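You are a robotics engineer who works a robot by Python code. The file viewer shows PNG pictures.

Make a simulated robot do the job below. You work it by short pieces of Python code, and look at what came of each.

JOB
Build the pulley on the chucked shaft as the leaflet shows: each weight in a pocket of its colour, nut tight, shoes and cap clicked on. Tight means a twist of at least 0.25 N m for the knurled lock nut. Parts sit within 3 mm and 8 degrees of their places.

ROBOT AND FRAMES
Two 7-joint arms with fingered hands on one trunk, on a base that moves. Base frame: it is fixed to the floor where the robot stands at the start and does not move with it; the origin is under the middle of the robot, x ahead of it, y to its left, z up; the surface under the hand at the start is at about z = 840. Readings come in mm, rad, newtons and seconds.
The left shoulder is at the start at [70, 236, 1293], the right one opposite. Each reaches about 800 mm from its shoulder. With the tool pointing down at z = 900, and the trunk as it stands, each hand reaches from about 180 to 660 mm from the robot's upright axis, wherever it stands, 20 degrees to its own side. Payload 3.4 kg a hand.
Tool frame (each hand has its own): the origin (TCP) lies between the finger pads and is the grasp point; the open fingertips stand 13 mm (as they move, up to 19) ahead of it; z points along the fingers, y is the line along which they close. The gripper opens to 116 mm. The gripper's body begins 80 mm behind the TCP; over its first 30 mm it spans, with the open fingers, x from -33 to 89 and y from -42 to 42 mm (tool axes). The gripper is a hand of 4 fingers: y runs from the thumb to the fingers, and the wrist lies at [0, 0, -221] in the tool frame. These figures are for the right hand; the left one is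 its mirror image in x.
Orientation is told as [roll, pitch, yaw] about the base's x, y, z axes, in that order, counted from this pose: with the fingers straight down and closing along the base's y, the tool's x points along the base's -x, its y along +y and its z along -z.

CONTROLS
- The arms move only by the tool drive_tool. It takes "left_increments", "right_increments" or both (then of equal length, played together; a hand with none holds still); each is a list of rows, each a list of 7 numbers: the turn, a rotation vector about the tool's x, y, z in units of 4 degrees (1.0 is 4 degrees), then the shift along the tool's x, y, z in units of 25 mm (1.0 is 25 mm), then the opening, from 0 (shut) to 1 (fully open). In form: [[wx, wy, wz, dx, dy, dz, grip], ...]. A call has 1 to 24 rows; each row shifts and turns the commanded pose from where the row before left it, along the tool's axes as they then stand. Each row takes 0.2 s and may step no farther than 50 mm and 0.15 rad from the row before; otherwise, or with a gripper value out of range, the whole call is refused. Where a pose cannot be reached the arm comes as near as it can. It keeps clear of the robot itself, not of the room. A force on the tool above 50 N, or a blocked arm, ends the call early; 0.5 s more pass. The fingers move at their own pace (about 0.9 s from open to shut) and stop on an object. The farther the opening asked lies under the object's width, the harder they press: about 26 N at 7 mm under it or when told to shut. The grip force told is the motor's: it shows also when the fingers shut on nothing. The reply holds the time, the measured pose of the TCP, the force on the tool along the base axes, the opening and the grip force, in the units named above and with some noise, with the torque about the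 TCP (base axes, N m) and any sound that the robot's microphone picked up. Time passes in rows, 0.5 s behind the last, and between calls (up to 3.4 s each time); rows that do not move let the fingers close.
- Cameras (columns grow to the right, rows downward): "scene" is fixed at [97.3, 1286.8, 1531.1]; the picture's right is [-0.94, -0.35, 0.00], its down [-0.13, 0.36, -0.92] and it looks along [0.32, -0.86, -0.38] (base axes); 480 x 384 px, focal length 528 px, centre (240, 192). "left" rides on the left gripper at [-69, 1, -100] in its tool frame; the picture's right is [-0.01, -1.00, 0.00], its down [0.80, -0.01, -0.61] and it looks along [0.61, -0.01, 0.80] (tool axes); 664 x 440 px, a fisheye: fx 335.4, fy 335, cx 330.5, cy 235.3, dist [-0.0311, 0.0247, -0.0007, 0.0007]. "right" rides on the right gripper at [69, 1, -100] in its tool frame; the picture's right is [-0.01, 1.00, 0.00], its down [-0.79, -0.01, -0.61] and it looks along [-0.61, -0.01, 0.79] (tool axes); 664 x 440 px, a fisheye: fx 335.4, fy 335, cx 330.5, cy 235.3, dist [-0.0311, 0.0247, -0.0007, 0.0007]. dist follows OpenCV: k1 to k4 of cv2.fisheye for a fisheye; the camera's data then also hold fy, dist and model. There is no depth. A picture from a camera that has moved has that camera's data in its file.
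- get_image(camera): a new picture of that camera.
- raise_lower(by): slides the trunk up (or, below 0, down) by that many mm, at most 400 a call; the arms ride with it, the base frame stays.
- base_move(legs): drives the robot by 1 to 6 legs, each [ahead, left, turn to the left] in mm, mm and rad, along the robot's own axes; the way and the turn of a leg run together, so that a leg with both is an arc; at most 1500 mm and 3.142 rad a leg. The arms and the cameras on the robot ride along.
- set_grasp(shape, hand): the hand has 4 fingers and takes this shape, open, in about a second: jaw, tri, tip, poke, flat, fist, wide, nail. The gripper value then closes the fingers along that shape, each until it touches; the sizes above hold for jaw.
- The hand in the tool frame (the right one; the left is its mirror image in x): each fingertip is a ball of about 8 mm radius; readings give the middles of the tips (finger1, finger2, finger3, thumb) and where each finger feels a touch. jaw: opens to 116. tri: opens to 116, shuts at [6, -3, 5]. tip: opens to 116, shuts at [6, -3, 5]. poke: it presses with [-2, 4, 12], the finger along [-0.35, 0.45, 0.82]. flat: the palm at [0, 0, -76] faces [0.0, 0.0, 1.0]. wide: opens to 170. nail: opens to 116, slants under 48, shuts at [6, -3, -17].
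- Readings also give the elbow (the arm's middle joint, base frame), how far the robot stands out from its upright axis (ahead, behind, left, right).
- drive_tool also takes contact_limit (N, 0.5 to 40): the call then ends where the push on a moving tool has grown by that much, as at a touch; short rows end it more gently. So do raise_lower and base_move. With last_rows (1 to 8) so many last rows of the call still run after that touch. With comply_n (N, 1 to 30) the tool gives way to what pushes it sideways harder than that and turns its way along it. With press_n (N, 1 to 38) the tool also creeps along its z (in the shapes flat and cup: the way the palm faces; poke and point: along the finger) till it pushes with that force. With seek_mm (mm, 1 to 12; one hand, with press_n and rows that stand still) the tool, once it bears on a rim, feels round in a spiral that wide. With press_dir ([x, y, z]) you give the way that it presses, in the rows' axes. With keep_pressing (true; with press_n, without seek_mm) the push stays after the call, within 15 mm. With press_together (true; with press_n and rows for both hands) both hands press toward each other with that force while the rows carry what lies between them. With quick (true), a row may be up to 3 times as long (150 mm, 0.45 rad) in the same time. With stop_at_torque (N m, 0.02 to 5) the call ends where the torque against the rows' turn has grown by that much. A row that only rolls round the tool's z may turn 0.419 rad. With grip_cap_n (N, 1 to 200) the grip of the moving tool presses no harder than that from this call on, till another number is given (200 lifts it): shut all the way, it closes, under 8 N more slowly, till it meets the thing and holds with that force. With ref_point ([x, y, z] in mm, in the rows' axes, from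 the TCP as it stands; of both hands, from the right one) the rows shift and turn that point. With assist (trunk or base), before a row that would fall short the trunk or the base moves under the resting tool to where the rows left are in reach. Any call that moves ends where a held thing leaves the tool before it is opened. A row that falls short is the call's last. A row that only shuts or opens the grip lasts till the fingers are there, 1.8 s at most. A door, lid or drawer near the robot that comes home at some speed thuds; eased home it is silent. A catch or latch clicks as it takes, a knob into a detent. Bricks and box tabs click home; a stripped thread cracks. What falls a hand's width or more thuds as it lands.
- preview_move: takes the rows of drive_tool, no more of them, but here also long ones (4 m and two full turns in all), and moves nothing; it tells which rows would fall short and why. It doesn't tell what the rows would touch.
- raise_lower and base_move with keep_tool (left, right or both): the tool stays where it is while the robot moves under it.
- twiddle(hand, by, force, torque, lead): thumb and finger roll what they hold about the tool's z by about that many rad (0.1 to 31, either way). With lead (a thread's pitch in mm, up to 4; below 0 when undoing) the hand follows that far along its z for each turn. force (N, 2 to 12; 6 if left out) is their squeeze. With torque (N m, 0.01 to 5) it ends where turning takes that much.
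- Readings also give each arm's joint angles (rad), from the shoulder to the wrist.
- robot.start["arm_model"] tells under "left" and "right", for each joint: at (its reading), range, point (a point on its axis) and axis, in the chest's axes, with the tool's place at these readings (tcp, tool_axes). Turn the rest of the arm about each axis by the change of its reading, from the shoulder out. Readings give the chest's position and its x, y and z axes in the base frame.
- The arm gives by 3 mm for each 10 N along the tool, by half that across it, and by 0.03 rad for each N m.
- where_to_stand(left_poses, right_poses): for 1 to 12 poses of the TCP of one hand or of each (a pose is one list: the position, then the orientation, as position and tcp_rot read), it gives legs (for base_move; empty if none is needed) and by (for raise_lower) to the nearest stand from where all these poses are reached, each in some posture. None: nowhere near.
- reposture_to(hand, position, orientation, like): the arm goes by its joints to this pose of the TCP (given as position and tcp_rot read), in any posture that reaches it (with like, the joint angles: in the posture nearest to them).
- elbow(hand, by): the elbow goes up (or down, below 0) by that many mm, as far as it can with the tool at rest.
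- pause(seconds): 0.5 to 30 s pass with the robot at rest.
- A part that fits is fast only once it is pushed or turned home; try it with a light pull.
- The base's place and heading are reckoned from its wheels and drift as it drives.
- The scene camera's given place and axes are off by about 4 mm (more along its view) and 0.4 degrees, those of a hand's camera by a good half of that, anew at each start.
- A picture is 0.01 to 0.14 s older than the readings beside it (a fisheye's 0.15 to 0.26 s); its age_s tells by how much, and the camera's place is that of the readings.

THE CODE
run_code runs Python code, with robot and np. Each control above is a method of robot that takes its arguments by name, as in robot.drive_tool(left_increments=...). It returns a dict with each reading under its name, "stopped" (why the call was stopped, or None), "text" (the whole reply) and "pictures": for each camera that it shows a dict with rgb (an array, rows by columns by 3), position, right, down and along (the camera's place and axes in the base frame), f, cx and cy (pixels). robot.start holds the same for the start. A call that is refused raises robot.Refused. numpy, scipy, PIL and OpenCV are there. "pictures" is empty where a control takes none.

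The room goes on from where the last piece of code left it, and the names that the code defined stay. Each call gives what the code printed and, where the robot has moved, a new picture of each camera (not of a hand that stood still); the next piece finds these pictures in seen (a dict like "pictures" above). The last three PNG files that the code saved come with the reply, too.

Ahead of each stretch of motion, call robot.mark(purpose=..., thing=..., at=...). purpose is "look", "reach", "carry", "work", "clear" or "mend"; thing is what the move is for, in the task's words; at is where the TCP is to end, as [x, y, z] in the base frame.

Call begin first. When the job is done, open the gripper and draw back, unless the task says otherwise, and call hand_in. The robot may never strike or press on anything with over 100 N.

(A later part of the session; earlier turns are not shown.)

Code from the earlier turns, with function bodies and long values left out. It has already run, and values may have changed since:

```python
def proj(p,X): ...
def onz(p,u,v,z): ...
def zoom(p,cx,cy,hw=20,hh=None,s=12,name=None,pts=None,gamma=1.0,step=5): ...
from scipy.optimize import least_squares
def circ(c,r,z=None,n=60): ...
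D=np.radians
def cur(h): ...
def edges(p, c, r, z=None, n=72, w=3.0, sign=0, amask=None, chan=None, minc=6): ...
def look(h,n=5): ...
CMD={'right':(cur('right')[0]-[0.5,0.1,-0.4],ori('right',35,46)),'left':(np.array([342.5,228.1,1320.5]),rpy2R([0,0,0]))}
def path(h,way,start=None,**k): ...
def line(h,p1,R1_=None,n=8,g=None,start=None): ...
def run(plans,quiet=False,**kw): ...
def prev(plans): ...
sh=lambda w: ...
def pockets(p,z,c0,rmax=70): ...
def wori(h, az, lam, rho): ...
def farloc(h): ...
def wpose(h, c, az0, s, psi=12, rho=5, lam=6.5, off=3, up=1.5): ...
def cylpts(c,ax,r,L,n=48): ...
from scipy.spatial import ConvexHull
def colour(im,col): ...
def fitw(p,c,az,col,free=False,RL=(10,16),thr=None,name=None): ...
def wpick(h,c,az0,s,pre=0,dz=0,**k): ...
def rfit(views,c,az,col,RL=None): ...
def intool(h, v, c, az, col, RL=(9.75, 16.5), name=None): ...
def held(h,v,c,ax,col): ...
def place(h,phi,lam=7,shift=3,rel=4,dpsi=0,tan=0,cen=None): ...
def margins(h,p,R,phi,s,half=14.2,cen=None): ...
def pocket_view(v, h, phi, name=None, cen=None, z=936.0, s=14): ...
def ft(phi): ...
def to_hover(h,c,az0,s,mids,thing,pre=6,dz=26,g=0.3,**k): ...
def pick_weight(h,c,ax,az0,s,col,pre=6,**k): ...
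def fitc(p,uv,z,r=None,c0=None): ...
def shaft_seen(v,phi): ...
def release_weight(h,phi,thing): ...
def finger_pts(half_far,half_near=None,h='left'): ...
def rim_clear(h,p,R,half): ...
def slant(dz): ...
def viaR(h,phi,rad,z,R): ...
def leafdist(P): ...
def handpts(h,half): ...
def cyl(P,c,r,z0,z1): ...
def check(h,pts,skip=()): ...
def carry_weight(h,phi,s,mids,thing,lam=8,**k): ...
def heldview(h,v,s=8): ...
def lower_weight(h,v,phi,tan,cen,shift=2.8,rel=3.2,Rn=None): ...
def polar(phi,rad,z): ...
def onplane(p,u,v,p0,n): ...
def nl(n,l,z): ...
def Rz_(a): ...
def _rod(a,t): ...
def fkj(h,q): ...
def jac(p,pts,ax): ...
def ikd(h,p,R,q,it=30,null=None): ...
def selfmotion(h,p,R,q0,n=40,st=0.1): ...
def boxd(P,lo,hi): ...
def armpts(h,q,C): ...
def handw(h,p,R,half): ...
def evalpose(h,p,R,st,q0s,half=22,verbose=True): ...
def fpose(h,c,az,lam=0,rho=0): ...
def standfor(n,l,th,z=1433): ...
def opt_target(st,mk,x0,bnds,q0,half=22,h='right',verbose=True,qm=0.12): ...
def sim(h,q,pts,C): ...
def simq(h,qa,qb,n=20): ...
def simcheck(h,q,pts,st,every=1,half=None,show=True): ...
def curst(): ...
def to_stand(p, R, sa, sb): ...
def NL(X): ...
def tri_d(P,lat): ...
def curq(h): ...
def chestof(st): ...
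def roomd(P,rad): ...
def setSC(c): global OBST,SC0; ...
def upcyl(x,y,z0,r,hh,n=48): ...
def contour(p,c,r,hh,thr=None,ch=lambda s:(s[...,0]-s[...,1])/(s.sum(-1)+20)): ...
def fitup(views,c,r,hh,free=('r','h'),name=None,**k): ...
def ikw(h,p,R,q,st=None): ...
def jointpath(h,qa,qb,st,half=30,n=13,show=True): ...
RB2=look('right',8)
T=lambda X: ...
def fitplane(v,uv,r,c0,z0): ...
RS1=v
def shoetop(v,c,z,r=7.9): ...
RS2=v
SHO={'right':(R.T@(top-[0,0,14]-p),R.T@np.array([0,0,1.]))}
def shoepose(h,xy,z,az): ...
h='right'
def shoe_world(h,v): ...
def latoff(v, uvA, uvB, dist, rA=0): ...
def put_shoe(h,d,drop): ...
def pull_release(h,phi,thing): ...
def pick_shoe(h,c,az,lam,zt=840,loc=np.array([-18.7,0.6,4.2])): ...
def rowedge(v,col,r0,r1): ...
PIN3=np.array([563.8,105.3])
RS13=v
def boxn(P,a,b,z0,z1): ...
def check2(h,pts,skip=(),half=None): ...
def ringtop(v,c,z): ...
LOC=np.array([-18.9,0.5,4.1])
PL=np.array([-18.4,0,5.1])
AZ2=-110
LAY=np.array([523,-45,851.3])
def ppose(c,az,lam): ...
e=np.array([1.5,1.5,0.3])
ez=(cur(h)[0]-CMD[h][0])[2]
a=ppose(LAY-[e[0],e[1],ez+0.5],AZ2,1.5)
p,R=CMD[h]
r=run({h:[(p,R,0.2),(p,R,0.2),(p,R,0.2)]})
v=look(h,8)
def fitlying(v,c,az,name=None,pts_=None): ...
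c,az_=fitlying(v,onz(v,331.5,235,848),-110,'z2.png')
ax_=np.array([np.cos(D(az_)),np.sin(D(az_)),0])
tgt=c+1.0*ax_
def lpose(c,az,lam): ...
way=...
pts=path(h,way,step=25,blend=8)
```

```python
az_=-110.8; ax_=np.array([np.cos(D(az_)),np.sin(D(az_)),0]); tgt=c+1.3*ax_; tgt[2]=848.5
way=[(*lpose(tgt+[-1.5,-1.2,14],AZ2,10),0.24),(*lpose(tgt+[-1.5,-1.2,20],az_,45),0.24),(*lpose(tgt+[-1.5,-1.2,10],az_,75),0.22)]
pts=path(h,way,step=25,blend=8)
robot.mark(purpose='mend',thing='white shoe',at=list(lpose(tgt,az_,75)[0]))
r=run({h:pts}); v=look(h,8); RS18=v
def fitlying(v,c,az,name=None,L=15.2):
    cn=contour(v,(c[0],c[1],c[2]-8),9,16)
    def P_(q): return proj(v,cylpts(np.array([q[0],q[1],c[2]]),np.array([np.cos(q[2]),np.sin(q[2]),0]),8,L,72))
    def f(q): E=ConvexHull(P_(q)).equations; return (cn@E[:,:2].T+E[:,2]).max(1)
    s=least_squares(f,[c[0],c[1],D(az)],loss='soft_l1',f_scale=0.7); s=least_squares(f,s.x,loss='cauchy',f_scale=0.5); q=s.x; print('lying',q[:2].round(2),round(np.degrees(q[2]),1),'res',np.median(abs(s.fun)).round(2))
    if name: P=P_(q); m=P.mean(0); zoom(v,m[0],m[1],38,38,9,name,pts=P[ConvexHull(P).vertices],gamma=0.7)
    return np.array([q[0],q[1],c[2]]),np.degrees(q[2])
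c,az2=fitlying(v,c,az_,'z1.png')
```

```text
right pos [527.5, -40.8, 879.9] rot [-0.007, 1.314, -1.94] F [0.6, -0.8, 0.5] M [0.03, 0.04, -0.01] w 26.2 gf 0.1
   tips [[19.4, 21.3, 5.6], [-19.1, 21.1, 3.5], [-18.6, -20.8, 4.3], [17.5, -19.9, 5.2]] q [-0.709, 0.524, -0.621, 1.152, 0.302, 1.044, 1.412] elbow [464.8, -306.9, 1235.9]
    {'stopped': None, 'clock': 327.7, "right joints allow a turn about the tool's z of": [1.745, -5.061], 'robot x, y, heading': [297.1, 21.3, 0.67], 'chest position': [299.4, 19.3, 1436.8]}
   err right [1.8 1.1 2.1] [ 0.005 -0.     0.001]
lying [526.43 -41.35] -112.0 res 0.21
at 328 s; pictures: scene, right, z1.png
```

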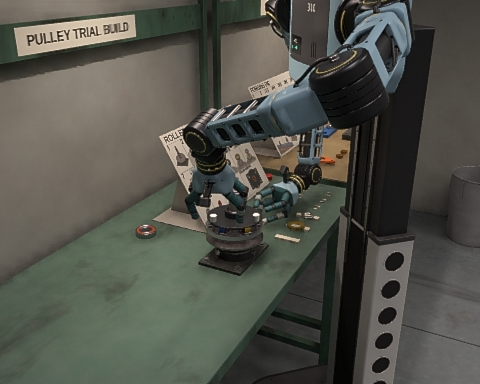

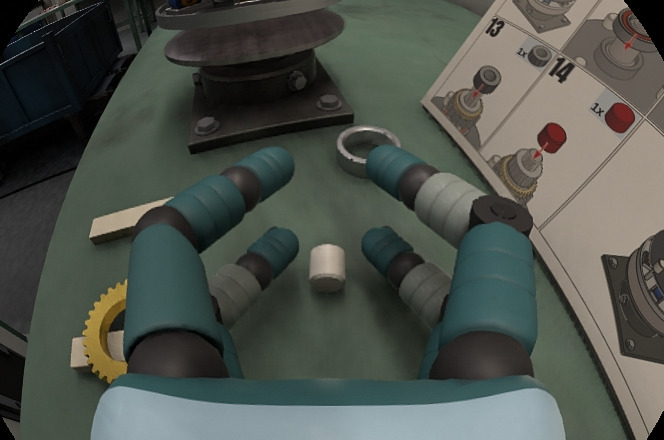

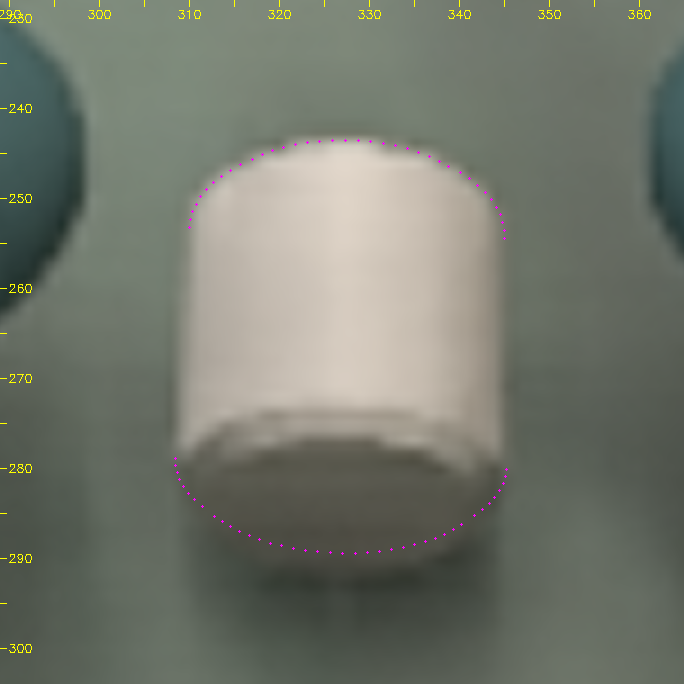

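```python
tgt=c+1.2*ax_; p,Rm=v['tcp']; d=tgt-(p+Rm@LOC); print(d.round(2))
p,R=CMD[h]; Rn=Rz_(D(-0.6))@R; p=p+R@LOC-Rn@LOC; p1=p+[d[0],d[1],0]
pts=line(h,p1+[0,0,d[2]+4],Rn,n=2,g=0.2); pts+=[(*x[:2],0.2) for x in line(h,p1+[0,0,d[2]-2.5],n=6,start=pts[-1][:2])]
r=run({h:pts},contact_limit=1.8); v=look(h,8); RS19=v; p,Rm=v['tcp']; print('pinch at',(p+Rm@LOC).round(2))
c2,az2=fitlying(v,np.array([*c[:2],(p+Rm@LOC)[2]-0.3]),az_,'z1.png'); print((Rm.T@(c2-p)).round(2))
```

```text
[ -1.64  -0.73 -12.58]
right pos [526.7, -41.2, 868.7] rot [-0.008, 1.31, -1.951] F [0.4, -0.3, 0.3] M [-0.01, -0.01, -0.02] w 23.0 gf 0.0
   tips [[19.2, 19.3, 4.3], [-19.0, 19.6, 4.9], [-19.0, -19.5, 5.3], [17.5, -19.1, 4.4]] q [-0.663, 0.483, -0.637, 1.054, 0.291, 1.084, 1.424] elbow [465.0, -292.6, 1226.0]
    {'stopped': "stopped in row 8 (right hand): the force on the tool changed by as much as was asked; the commanded pose now lies on the row's line, as far along as the tool got", 'clock': 330.2, "right joints allow a turn about the tool's z of": [1.745, -4.887], 'robot x, y, heading': [297.1, 21.3, 0.67], 'chest position': [299.4, 19.2, 1436.8]}
   err right [2.6 1.5 0. ] [0.002 0.002 0.001]
pinch at [526.8  -42.22 849.38]
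lying [527.76 -40.7 ] -111.9 res 0.39
[-18.73   0.85   5.89]
at 330 s; pictures: scene, right, z1.png
```

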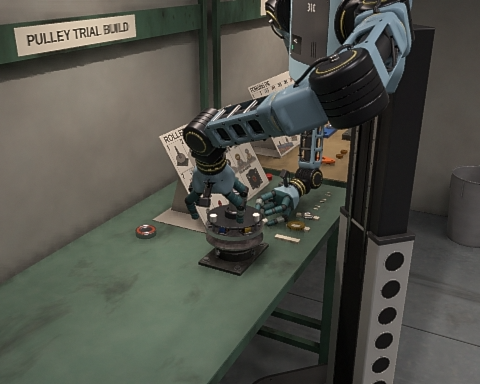

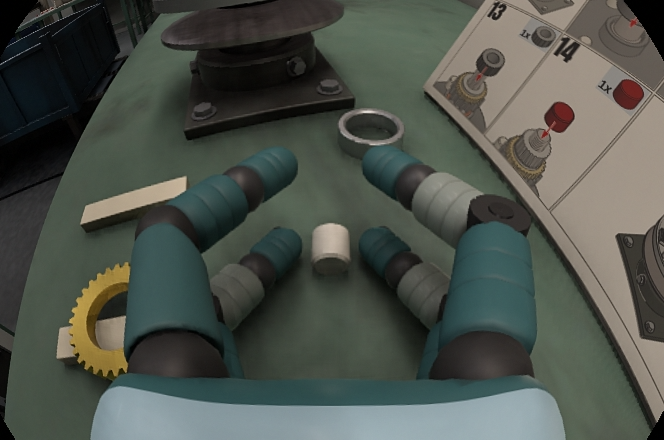

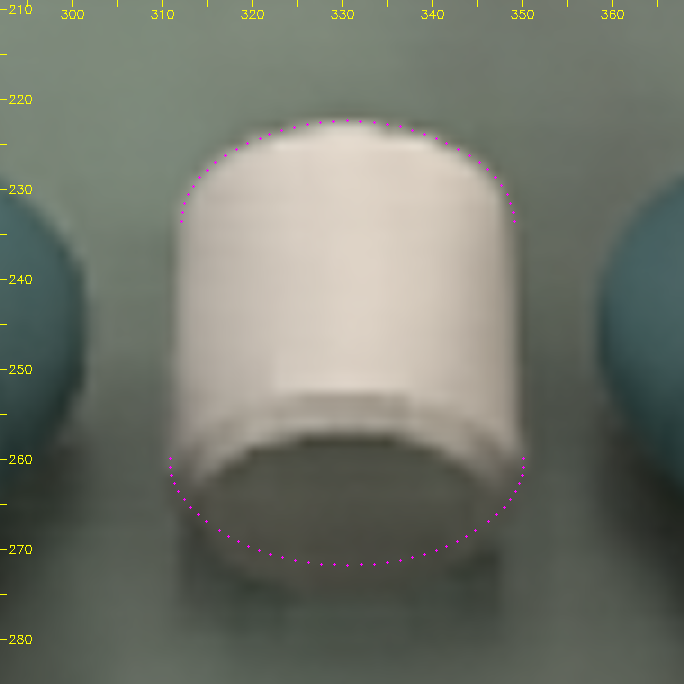

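```python
p,R=CMD[h]; p1=p+R@np.array([0,0.4,0.3])
r=run({h:[(p1,R,0.16),(p1,R,0.0),(p1,R,0.0)]},grip_cap_n=6)
v=look(h,8); RS20=v; p,Rm=v['tcp']; c2,az2=fitlying(v,np.array([*c[:2],(p+Rm@LOC)[2]-0.3]),az_,'z1.png'); print((Rm.T@(c2-p)).round(2))
```

```text
right pos [527.5, -40.4, 868.7] rot [-0.006, 1.31, -1.95] F [0.6, 1.0, 1.1] M [0.03, -0.04, -0.01] w 1.4 gf 6.1
   tips [[18.6, 6.9, 4.0], [-19.5, 14.2, 4.3], [-19.0, -12.6, 4.7], [18.2, -5.1, 5.0]] q [-0.665, 0.485, -0.635, 1.061, 0.293, 1.08, 1.424] elbow [463.6, -291.7, 1224.9]
    {'stopped': None, 'clock': 332.3, 'left_mean force': [0.01, 0.1, 0.09], 'right_mean force': [0.3, 0.21, 0.64], 'right_touch': [None, [-19.9, 8.1, 4.3], [-20.3, -8.2, 4.1], None], "right joints allow a turn about the tool's z of": [1.745, -4.887], 'robot x, y, heading': [297.1, 21.3, 0.67], 'chest position': [299.5, 19.5, 1436.8]}
   err right [3.  2.1 0.1] [0.002 0.001 0.   ]
lying [527.88 -40.62] -111.3 res 0.78
[-18.97   0.47   5.  ]
at 332 s; pictures: scene, right, z1.png
```

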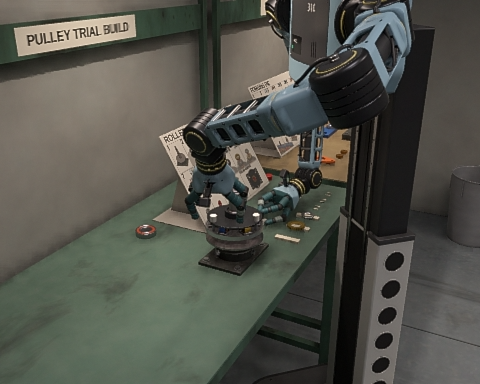

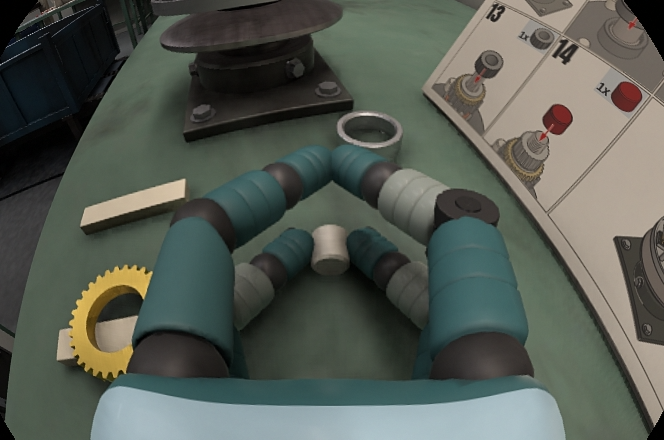

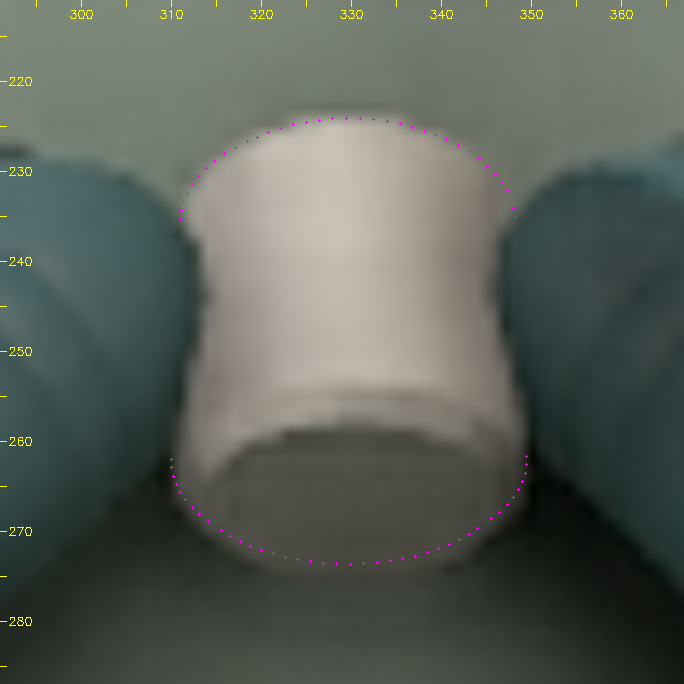

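```python
axl=Rm.T@np.array([np.cos(D(az2)),np.sin(D(az2)),0]); cl=Rm.T@(c2-p); SHO[h]=(cl-7.6*axl,axl); print(SHO[h]); PL=cl
p,R=CMD[h]; stop_=shoepose(h,(565,-5),880,114.2)
way=[(p+[0,0,15],R),ppose((528,-45,880),-95,40),ppose((532,-45,888),-50,5),ppose((545,-35,888),25,-6),stop_]
pts=path(h,way,step=30,astep=0.14,blend=8); check2(h,pts); qs=simcheck(h,curq(h),pts,curst()); r0=prev({h:pts[:24]})
assert 'every row' in r0['text']
robot.mark(purpose='carry',thing='white shoe',at=list(shoepose(h,PIN3,957,114.2)[0]))
r=run({h:pts},grip_cap_n=5); v=look(h,8); RS21=v; sb,sa=shoe_world(h,v); print(sb.round(1),sa.round(3))
P=proj(v,cylpts(sb+7.6*sa,sa,8,15.2,72)); zoom(v,332,245,38,38,9,'z1.png',pts=P[ConvexHull(P).vertices],gamma=0.7)
```

```text
(array([-17.01166642,   0.46064319,  12.33959027]), array([-0.25784402,  0.00103004, -0.96618601]))
near 35 {'gold': (15.3, 0), 'sprocket': (23.1, 0), 'table': (14.5, 0)}
35 {'lim': (15, 5), 'err': (0, 34)} q end [ 0.18  1.16 -1.44  2.04  0.4  -0.67 -1.63] el [ 671. -291. 1304.]
every row is in reach
right fingertips at the last pose, as now bent (base frame): [[517.0, -44.0, 884.0], [543.0, -17.0, 889.0], [559.0, -39.0, 889.0], [525.0, -53.0, 883.0]]
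right pos [575.8, -22.1, 886.5] rot [-0.007, -0.267, 1.995] F [0.5, -0.5, 0.5] M [0.0, 0.03, 0.0] w 0.6 gf 4.8
   tips [[19.2, 7.0, 4.8], [-18.6, 13.2, 3.6], [-19.0, -12.6, 4.7], [18.2, -4.8, 3.6]] q [0.161, 1.159, -1.414, 2.042, 0.391, -0.667, -1.632] elbow [670.3, -290.8, 1303.7]
    {'stopped': None, 'clock': 341.3, 'right_touch': [None, [-20.3, 7.2, 4.3], [-20.6, -7.2, 5.1], None], "right joints allow a turn about the tool's z of": [6.109, -2.094], 'robot x, y, heading': [297.1, 21.3, 0.67], 'chest position': [301.6, 20.8, 1436.2]}
   err right [ 2.3  0.6 -1. ] [ 0.009 -0.005 -0.   ]
[567.4  -4.3 879.1] [-0.005 -0.009  1.   ]
at 341 s; pictures: scene, right, z1.png
```

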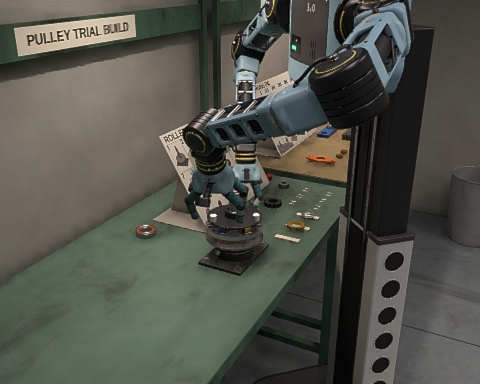

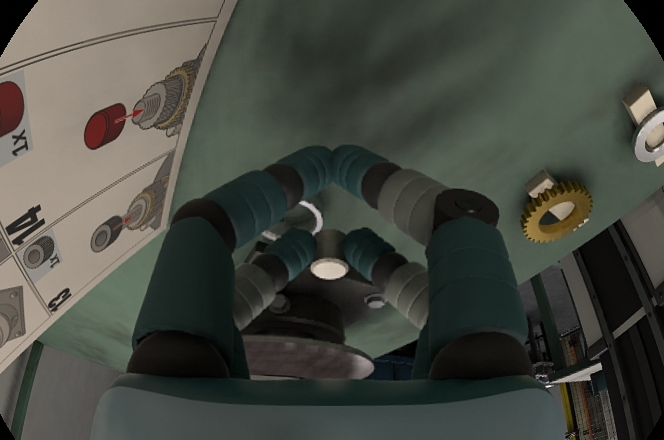

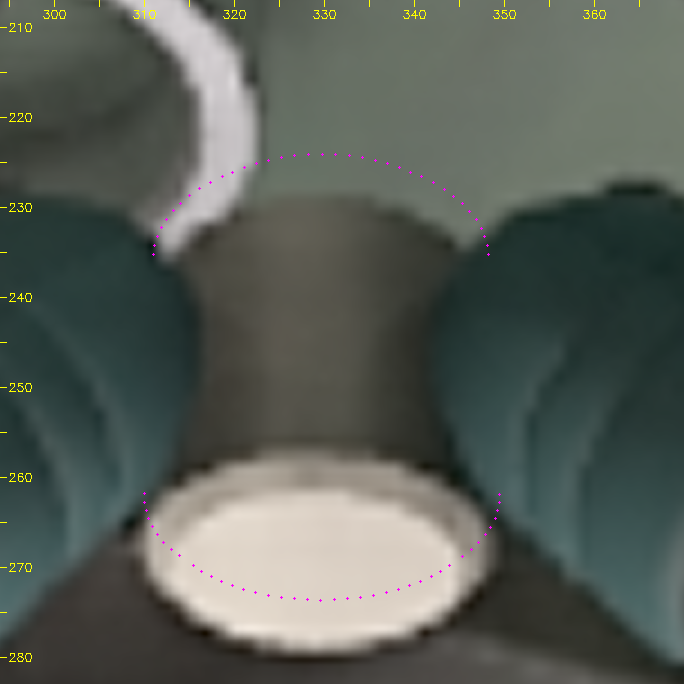

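```python
b,a=SHO[h]; xt=np.array([-1.,0,0]); xt=xt-a*(xt@a); xt/=np.linalg.norm(xt); PL=b+7.6*a+3.3*xt
SET=np.array([556,-20,850.3]); e=np.array([2,0.7,-0.3])
robot.mark(purpose='mend',thing='white shoe',at=list(ppose(SET,114.2,4)[0]))
pts=line(h,*ppose(SET+[0,0,7]-e,114.2,4),n=4); check2(h,pts); r=run({h:pts},quiet=True)
r=run({h:line(h,ppose(SET+[0,0,-2.5]-e,114.2,4)[0],n=5)},contact_limit=1.8)
p,R=CMD[h]; r=run({h:[(p,R,0.2),(p,R,0.2)]})
v=look(h,8); RS22=v; p,Rm=v['tcp']; cc=p+Rm@PL; q=fitup([v],(cc[0],cc[1],840),8,15,free=(),name='z1.png'); fitup([v],(cc[0],cc[1],840),8,15,free=('z',))
```

```text
near 4 {'spacer': (17.9, 2), 'table': (10.9, 3)}
right pos [565.4, -38.2, 856.2] rot [-0.005, 0.065, 1.996] F [0.0, 0.6, -0.3] M [0.0, -0.03, 0.01] w 0.5 gf 5.3
   tips [[19.2, 7.0, 4.8], [-18.6, 13.2, 3.6], [-19.0, -12.6, 4.7], [18.2, -4.8, 3.6]] q [0.171, 0.927, -1.445, 1.937, 0.307, -1.115, -1.56] elbow [653.4, -256.7, 1251.5]
    {'stopped': None, 'clock': 344.0, 'right_touch': [None, [-19.9, 7.0, 4.7], [-19.8, -7.1, 4.9], None], "right joints allow a turn about the tool's z of": [5.411, -2.094], 'robot x, y, heading': [297.1, 21.3, 0.67], 'chest position': [301.5, 21.0, 1436.2]}
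   err right [2.1 2.1 0.7] [ 0.006 -0.003  0.003]
right pos [565.5, -38.4, 856.0] rot [-0.005, 0.065, 1.996] F [0.0, 0.8, -0.5] M [-0.02, -0.02, 0.0] w 24.2 gf 0.0
   tips [[19.2, 20.4, 4.0], [-19.5, 18.7, 4.6], [-19.8, -19.9, 4.0], [17.9, -20.5, 4.2]] q [0.171, 0.927, -1.445, 1.937, 0.307, -1.114, -1.56] elbow [653.4, -256.7, 1251.5]
    {'stopped': None, 'clock': 345.2, 'left_mean force': [0.05, 0.01, 0.24], 'right_mean force': [0.03, 0.09, 0.0], "right joints allow a turn about the tool's z of": [5.411, -2.094], 'robot x, y, heading': [297.1, 21.3, 0.67], 'chest position': [301.5, 21.0, 1436.2]}
   err right [2.2 1.9 0.5] [ 0.006 -0.003  0.003]
cyl [557.27 -21.36 840.     8.    15.  ] res 0.2
cyl [557.04 -20.9  839.31   8.    15.  ] res 0.23
at 345 s; pictures: scene, right, z1.png
```

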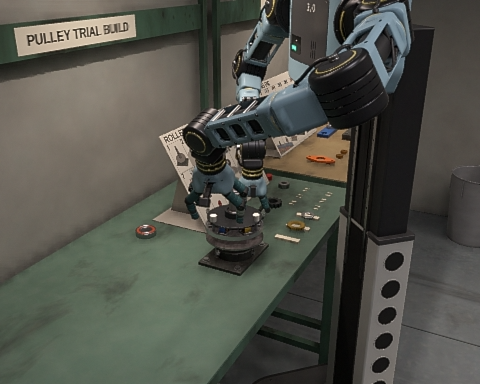

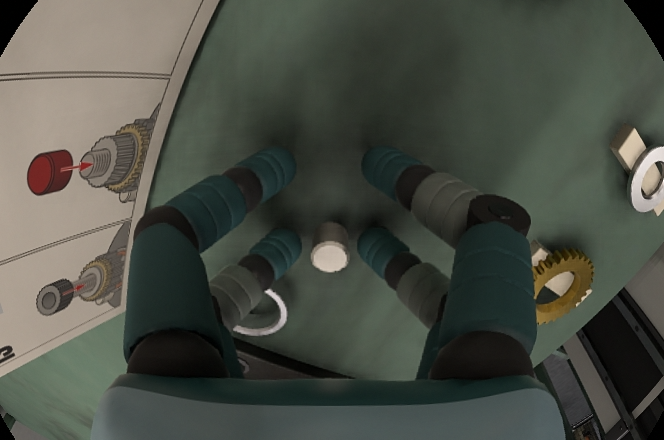

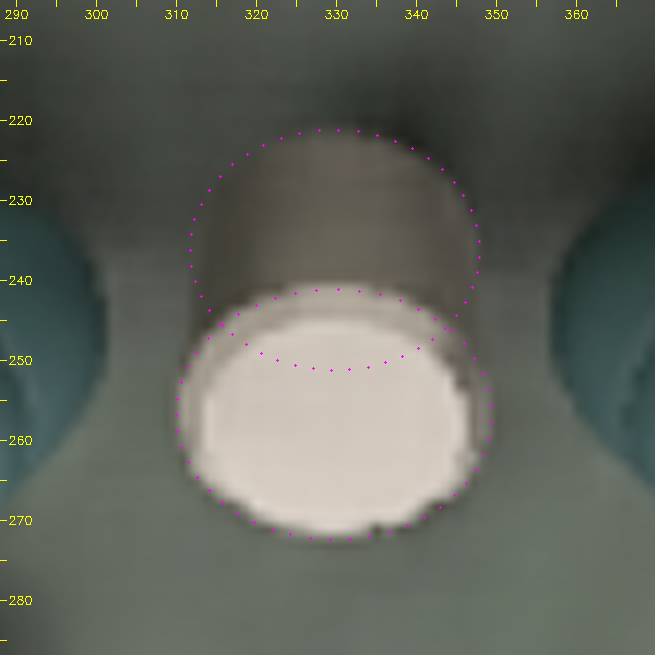

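```python
print((Rm.T@(np.array([q[0],q[1],850.4])-p)).round(2))
loc=Rm.T@(np.array([q[0],q[1],850.4])-p); p,R=CMD[h]; d=R@np.array([loc[0]+18.5,loc[1]-0.5,0]); d[2]=-0.4; print(d)
r=run({h:[(p+d,R,0.18),(p+d,R,0.16),(p+d,R,0.0),(p+d,R,0.0)]},grip_cap_n=5)
def touches(h,n=12):
    T=[];F=[]
    for i in range(n):
        x=robot.get_image(camera=h)
        if x.get(h+'_touch'): T.append([t if t is not None else [np.nan]*3 for t in x[h+'_touch']]); F.append(x[h+'_fingertips'])
    print(len(T),np.nanmean(T,0).round(2).tolist() if T else None,np.nanstd(T,0).round(2)[1] if T else None,x.get('clock'))
import warnings; warnings.filterwarnings('ignore')
touches(h)
v=look(h,8); RS23=v; print([round(rowedge(v,330,*x),2) for x in((214,228),(234,242),(264,280))]); p,Rm=v['tcp']
b=Rm.T@(np.array([q[0],q[1],840])-p); SHO[h]=(b,Rm.T@np.array([0,0,1.])); print(SHO[h]); zoom(v,332,245,38,38,9,'z1.png',pts=proj(v,upcyl(*(p+Rm@b),8,15)),gamma=0.7)
```

```text
[-19.24   0.49   4.36]
[-0.29562653  0.67964097 -0.4       ]
right pos [565.2, -38.1, 855.0] rot [-0.005, 0.065, 1.996] F [0.1, 0.0, -0.6] M [0.03, -0.03, -0.06] w 3.0 gf 5.1
   tips [[18.9, 6.0, 3.5], [-18.9, 11.0, 4.0], [-18.8, -15.6, 3.5], [17.8, -5.3, 3.7]] q [0.171, 0.922, -1.445, 1.93, 0.307, -1.114, -1.56] elbow [651.4, -253.3, 1253.7]
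    {'stopped': None, 'clock': 347.0, 'left_mean force': [-0.07, -0.06, 0.09], 'right_mean force': [0.33, -0.21, 1.02], 'right_touch': [None, [-21.6, 6.6, 4.2], [-21.5, -9.1, 3.9], None], "right joints allow a turn about the tool's z of": [5.411, -2.094], 'robot x, y, heading': [297.1, 21.3, 0.67], 'chest position': [301.5, 21.1, 1436.2]}
   err right [ 2.2  1.5 -0.1] [ 0.006 -0.003  0.003]
0 None None None
[np.float64(227.09), np.float64(240.34), np.float64(276.68)]
(array([-19.45727799,   0.38854326,  13.76346548]), array([ 0.06495424, -0.00498942, -0.99787577]))
at 347 s; pictures: scene, right, z1.png
```

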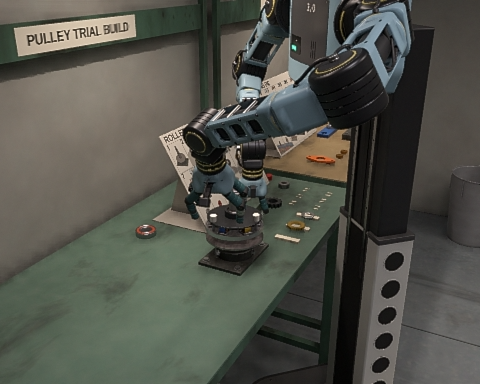

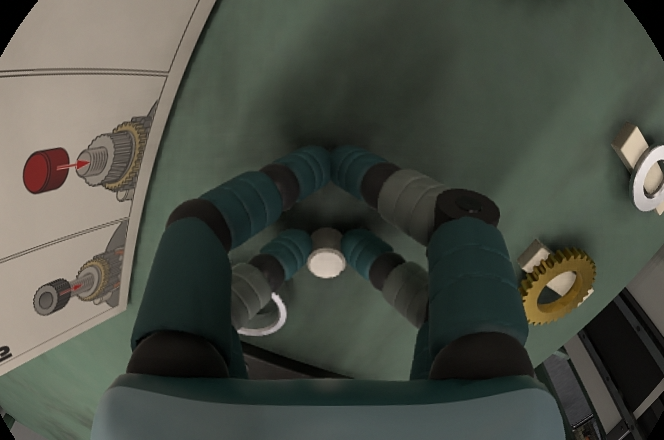

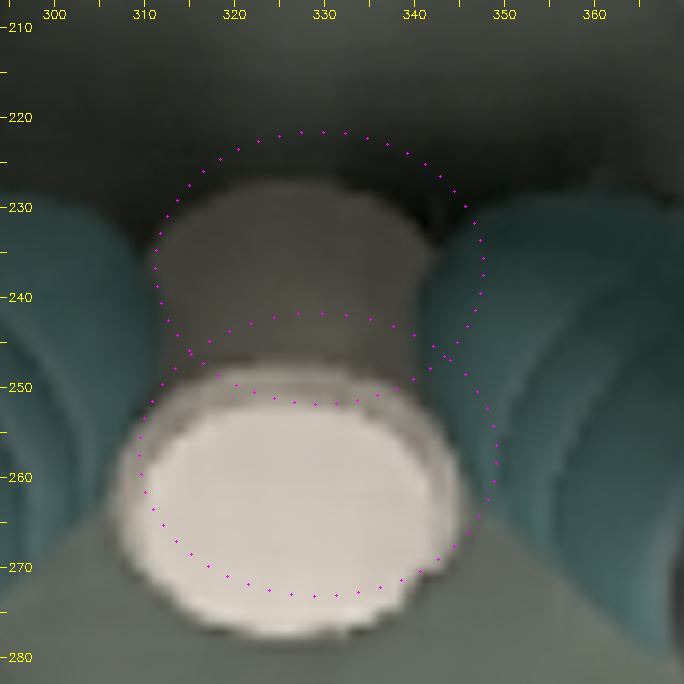

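```python
p,R=CMD[h]; d=R@np.array([-3.9,-1.4,0]); d[2]=0.3
r=run({h:[(p,R,0.17),(p+d*0.6,R,0.17),(p+d,R,0.17)]})
v=look(h,8); RS24=v; p,Rm=v['tcp']; cc=p+Rm@np.array([-18.5,0.3,4.2]); q=fitup([v],(cc[0],cc[1],840),8,15,free=(),name='z1.png'); print((Rm.T@(np.array([q[0],q[1],850.4])-p)).round(2))
print([round(rowedge(v,330,*x),2) for x in((212,228),(233,243),(264,280))])
```

```text
right pos [564.4, -33.8, 856.9] rot [-0.005, 0.065, 1.996] F [-0.9, -0.1, 0.8] M [-0.02, -0.02, 0.04] w 18.3 gf 0.1
   tips [[18.4, 17.6, 5.5], [-18.5, 19.7, 4.7], [-19.2, -18.4, 3.7], [18.3, -16.8, 5.1]] q [0.176, 0.913, -1.443, 1.93, 0.312, -1.124, -1.564] elbow [651.3, -251.7, 1252.6]
    {'stopped': None, 'clock': 348.7, 'right_touch': [None, [-23.7, 21.8, 14.0], None, None], "right joints allow a turn about the tool's z of": [5.236, -2.094], 'robot x, y, heading': [297.1, 21.3, 0.67], 'chest position': [301.4, 21.1, 1436.2]}
   err right [1.7 1.7 1.5] [ 0.006 -0.003  0.003]
cyl [555.32 -16.75 840.     8.    15.  ] res 0.26
[-19.65   1.26   5.23]
[np.float64(221.21), np.float64(240.41), np.float64(270.63)]
at 349 s; pictures: scene, right, z1.png
```

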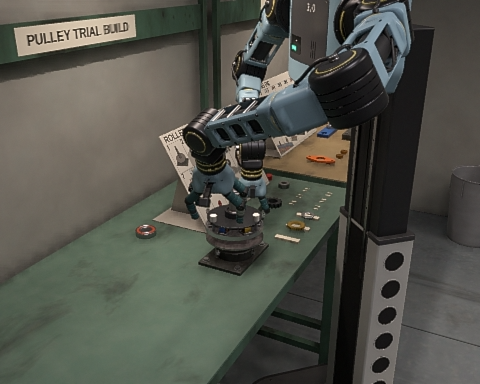

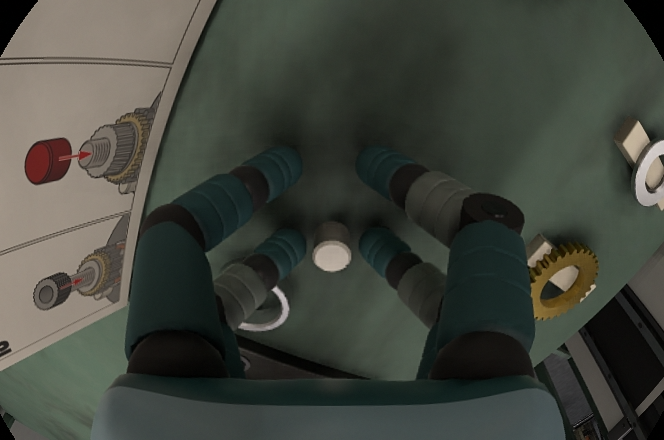

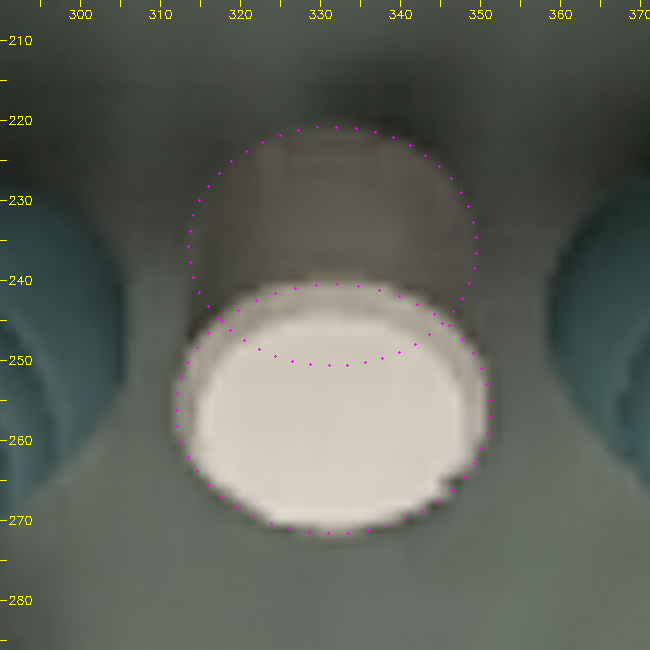

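```python
q=fitup([v],(q[0],q[1],841.4),8,15,free=()); loc=Rm.T@(np.array([q[0],q[1],851.7])-p); print(loc.round(2))
p,R=CMD[h]; d=R@np.array([loc[0]+18.1,0.4,0]); d[2]=0.6; print(d)
r=run({h:[(p+d,R,0.17),(p+d,R,0.17),(p+d,R,0.0),(p+d,R,0.0)]},grip_cap_n=8)
v=look(h,8); RS25=v; print([round(rowedge(v,330,*x),2) for x in((212,228),(233,243),(264,280))]); p,Rm=v['tcp']
b=np.array([loc[0],0.5,loc[2]]); a=Rm.T@np.array([0,0,1.]); b=b-10.8*a; b[0]+=0.4; SHO[h]=(b,a); print(SHO[h]); zoom(v,332,245,38,38,9,'z1.png',pts=proj(v,upcyl(*(p+Rm@b),8,15)),gamma=0.7)
```

```text
cyl [555.76 -17.71 841.4    8.    15.  ] res 0.22
[-18.52   1.25   4.  ]
[-0.53822964  0.22182233  0.6       ]
right pos [564.9, -33.5, 855.0] rot [-0.005, 0.065, 1.996] F [-0.1, 0.1, -0.7] M [-0.01, 0.0, 0.0] w 3.0 gf 8.7
   tips [[19.7, 5.3, 4.4], [-18.7, 13.6, 5.8], [-19.2, -13.2, 5.4], [18.5, -5.8, 3.0]] q [0.176, 0.911, -1.443, 1.932, 0.311, -1.126, -1.562] elbow [650.2, -253.5, 1250.0]
    {'stopped': None, 'clock': 350.3, 'left_mean force': [0.11, -0.24, 0.05], 'right_mean force': [-0.17, -0.4, 0.69], 'right_touch': [None, [-20.2, 7.8, 4.8], [-20.2, -8.6, 5.0], None], "right joints allow a turn about the tool's z of": [5.236, -2.094], 'robot x, y, heading': [297.1, 21.3, 0.67], 'chest position': [301.4, 21.0, 1436.2]}
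   err right [ 2.7  1.8 -1. ] [ 0.006 -0.003  0.003]
[np.float64(222.41), np.float64(241.53), np.float64(271.82)]
(array([-18.82549994,   0.55388574,  14.77610418]), array([ 0.06495424, -0.00498942, -0.99787577]))
at 350 s; pictures: scene, right, z1.png
```

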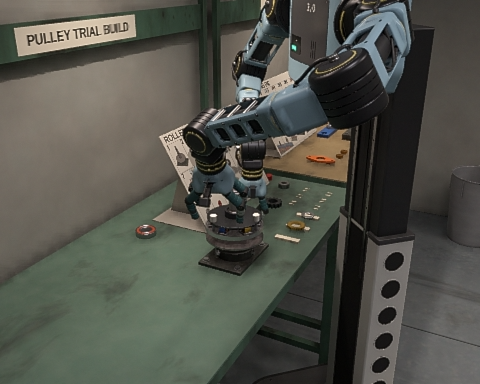

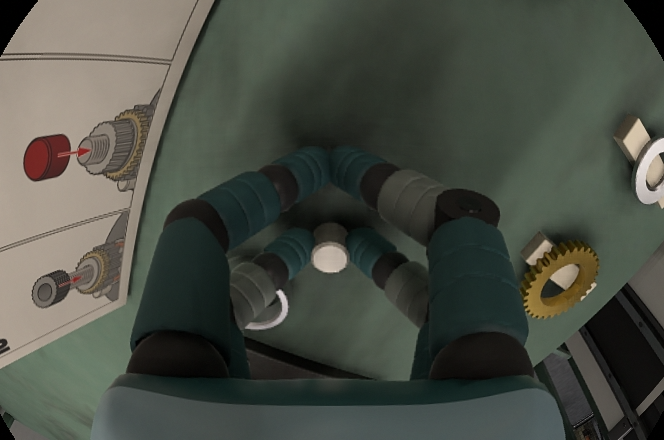

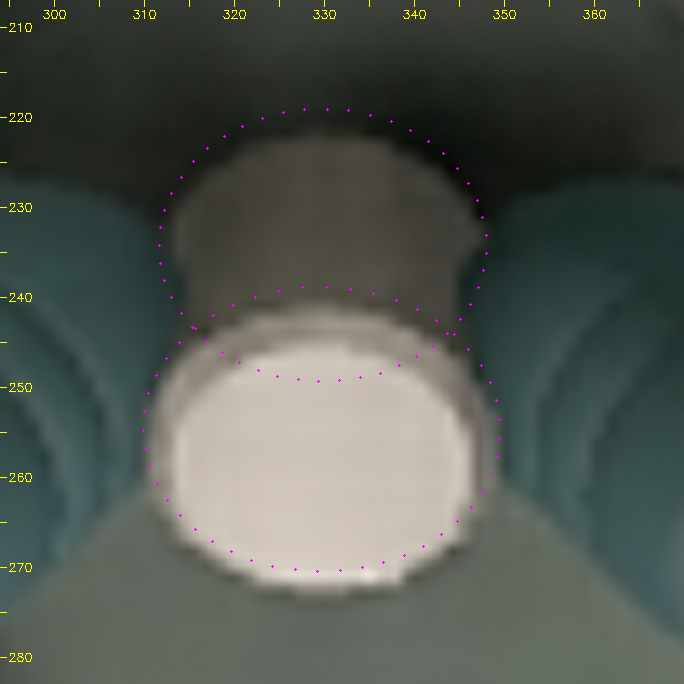

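```python
SHO[h]=(b+[-1.4,0,0],a); pn=onz(RS13,337,214.6,966.3); print(pn); PIN3=pn[:2]
hv=shoepose(h,PIN3-[1.8,1.3],984,114.2); p,R=CMD[h]
way=[(p+[0,0,40],R),(np.array([580,35,985.]),hv[1]),(hv[0]+[4,-9,6],hv[1]),hv]
pts=path(h,way,step=38,blend=15); check2(h,pts)
robot.mark(purpose='carry',thing='white shoe',at=list(shoepose(h,PIN3,957,114.2)[0]))
r=run({h:pts},grip_cap_n=4); v=look(h,6); RS26=v; sb,sa=shoe_world(h,v); print('shoe',sb.round(2),sa.round(3))
print([round(rowedge(v,330,*x),2) for x in((236,250),(264,284))])
zoom(v,332,240,45,50,9,'z1.png',gamma=0.6,step=10,pts=np.vstack([proj(v,upcyl(*sb,8,15)),proj(v,circ(PIN3,3,966.3,20))]))
```

```text
[563.45740456 102.94908345 966.3       ]
near 8 {'shoe': (14.4, 7), 'spacer': (19.3, 0), 'table': (19.7, 0)}
right pos [570.7, 85.4, 1000.8] rot [-0.009, 0.062, 1.994] F [0.4, -0.1, 0.5] M [-0.02, -0.01, -0.01] w 3.1 gf 4.1
   tips [[18.6, 7.2, 4.3], [-18.7, 13.6, 5.8], [-19.2, -14.1, 4.6], [17.7, -6.6, 4.0]] q [0.429, 0.728, -1.299, 2.215, 0.588, -1.665, -1.55] elbow [679.4, -185.1, 1235.6]
    {'stopped': None, 'clock': 352.5, 'right_touch': [None, [-19.5, 7.7, 5.4], [-20.6, -8.0, 5.5], None], "right joints allow a turn about the tool's z of": [4.538, -2.094], 'robot x, y, heading': [297.1, 21.3, 0.67], 'chest position': [299.2, 21.4, 1436.0]}
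   err right [0.7 1.1 0.7] [ 0.004 -0.002  0.001]
shoe [562.4  102.8  984.79] [-0.002 -0.004  1.   ]
[np.float64(246.53), np.float64(273.16)]
at 352 s; pictures: scene, right, z1.png
```

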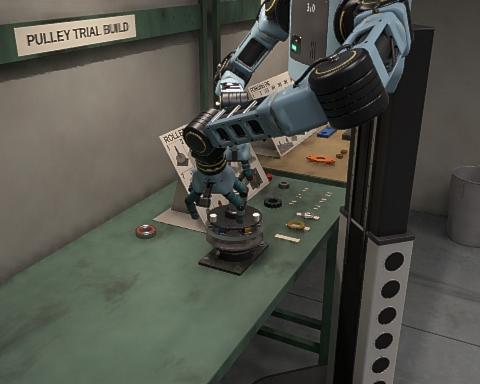

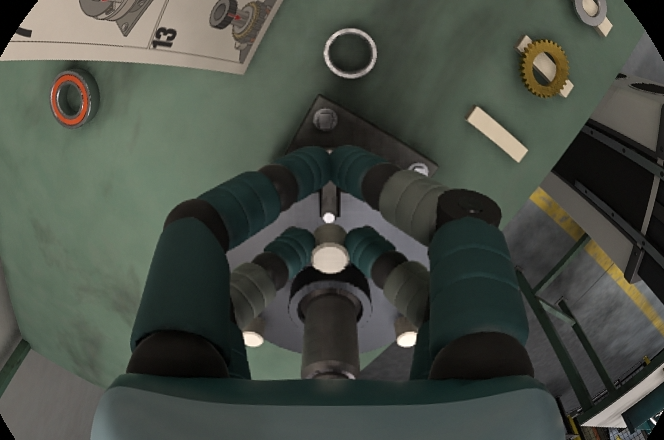

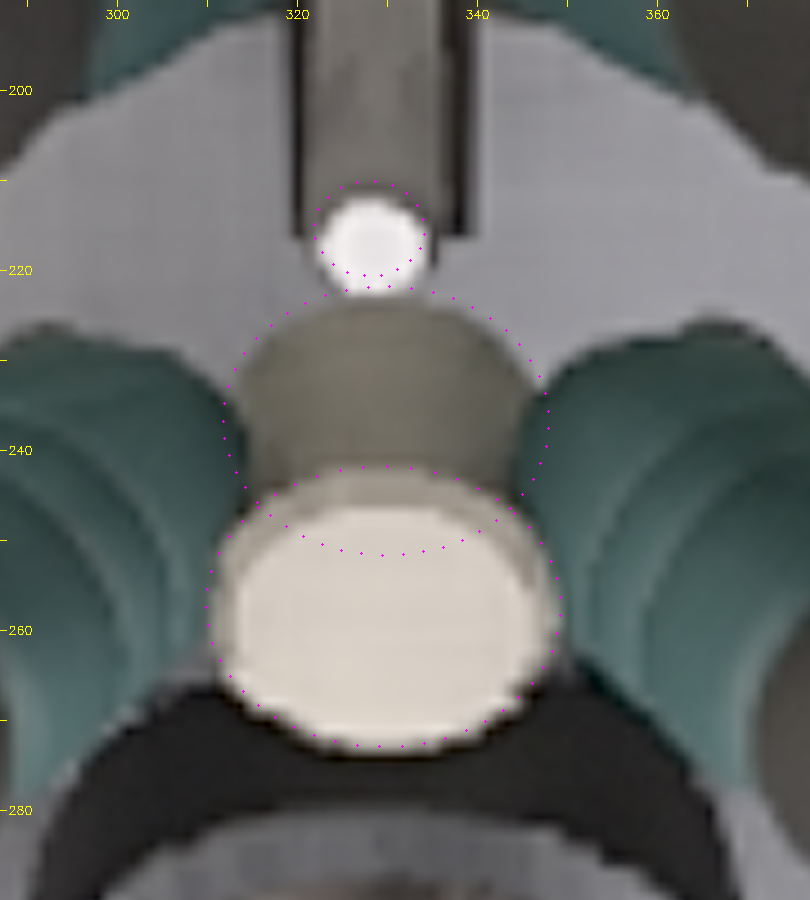

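```python
f,l=ft(294.2); pn=onz(v,328.3,217.5,966.4); di,dl=(pn-sb)@f-0.6,(pn-sb)@l; print(di,dl)
r=put_shoe(h,di*f+dl*l,sb[2]-965.3)
```

```text
0.242495202741567 -0.8933837934869275
right pos [572.7, 85.6, 972.0] rot [-0.013, 0.061, 1.993] F [0.0, -2.0, -2.2] M [-0.04, 0.0, 0.05] w 3.1 gf 4.4
   tips [[18.6, 7.2, 4.3], [-18.7, 13.6, 5.8], [-19.2, -14.1, 4.6], [17.7, -6.6, 4.0]] q [0.41, 0.714, -1.326, 2.129, 0.548, -1.585, -1.571] elbow [673.7, -187.7, 1230.6]
    {'stopped': "stopped in row 11 (right hand): the force on the tool changed by as much as was asked; the commanded pose now lies on the row's line, as far along as the tool got", 'clock': 355.5, 'right_touch': [None, [-20.2, 8.2, 5.2], [-21.1, -8.5, 5.3], None], "right joints allow a turn about the tool's z of": [4.538, -2.094], 'robot x, y, heading': [297.1, 21.3, 0.67], 'chest position': [299.5, 21.3, 1435.9], 'heard': 'snap'}
   err right [2.  0.7 0. ] [ 0.007 -0.006  0.   ]
shoe [564.5 103.  956. ]
at 356 s; pictures: scene, right, z1.png
```

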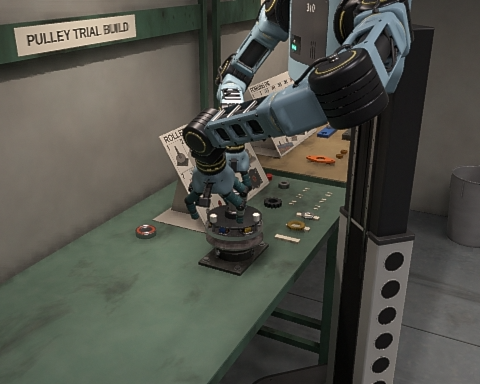

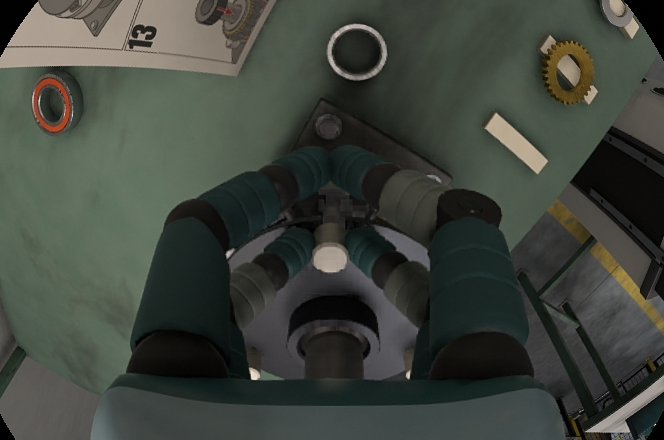

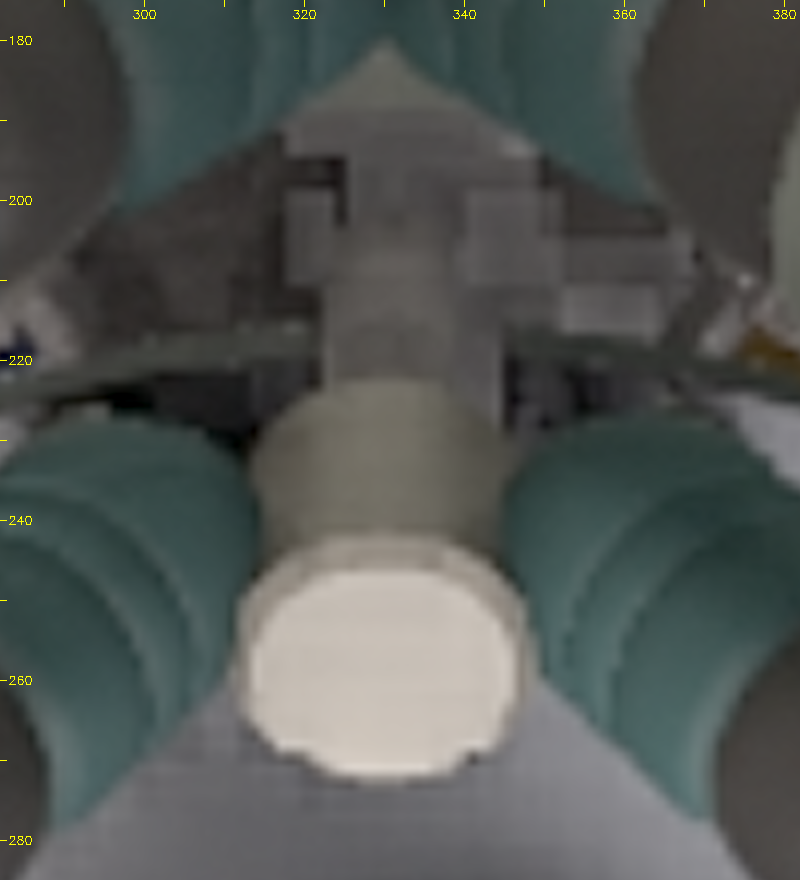

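```python
pull_release(h,294.2,'white shoe'); RS27=look(h,8); LO3=look('left',8)
c=onz(RS1,193,74,853); print(c)
red=(1,-1,0)
for w_ in(RB2,RS1,RS2):
    uv=edges(w_,(c[0],c[1],853),27.3,w=3,sign=-1,minc=8); print('outer',fitc(w_,uv,853,None,c[:2])); uv=edges(w_,(c[0],c[1],853),15.7,w=2.5,sign=1,minc=8); print('bore',fitc(w_,uv,853,None,c[:2]))
zoom(RS2,165,70,75,70,6,'z1.png',gamma=0.6,step=10,pts=proj(RS2,upcyl(c[0]+1,c[1]+0.5,840,27.5,13)))
```

```text
pull [-0.2, -0.21, -3.02] None
right pos [577.4, 77.1, 1018.9] rot [-0.014, 0.059, 1.996] F [0.9, 0.0, 0.0] M [-0.01, -0.02, 0.02] w 26.7 gf 0.1
   tips [[19.3, 22.2, 5.4], [-19.1, 23.0, 5.3], [-18.9, -22.0, 5.2], [18.3, -21.8, 4.2]] q [0.442, 0.777, -1.276, 2.286, 0.621, -1.688, -1.543] elbow [686.9, -194.7, 1247.4]
    {'stopped': None, 'clock': 358.5, "right joints allow a turn about the tool's z of": [4.712, -2.094], 'robot x, y, heading': [297.1, 21.3, 0.67], 'chest position': [299.4, 21.4, 1436.0]}
   err right [2.6 1.3 2.2] [ 0.009 -0.006  0.003]
[817.194221   140.75374074 853.        ]
outer (array([815.05, 142.28,  28.47]), np.float64(0.2), 49)
bore (array([814.97, 142.15,  16.19]), np.float64(0.17), 46)
outer (array([816.78, 140.98,  26.38]), np.float64(0.41), 65)
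bore (array([814.66, 141.44,  16.24]), np.float64(0.17), 54)
outer (array([816.41, 141.05,  26.34]), np.float64(0.39), 62)
bore (array([815.17, 141.74,  15.83]), np.float64(0.24), 43)
at 358 s; pictures: scene, right, z1.png
```

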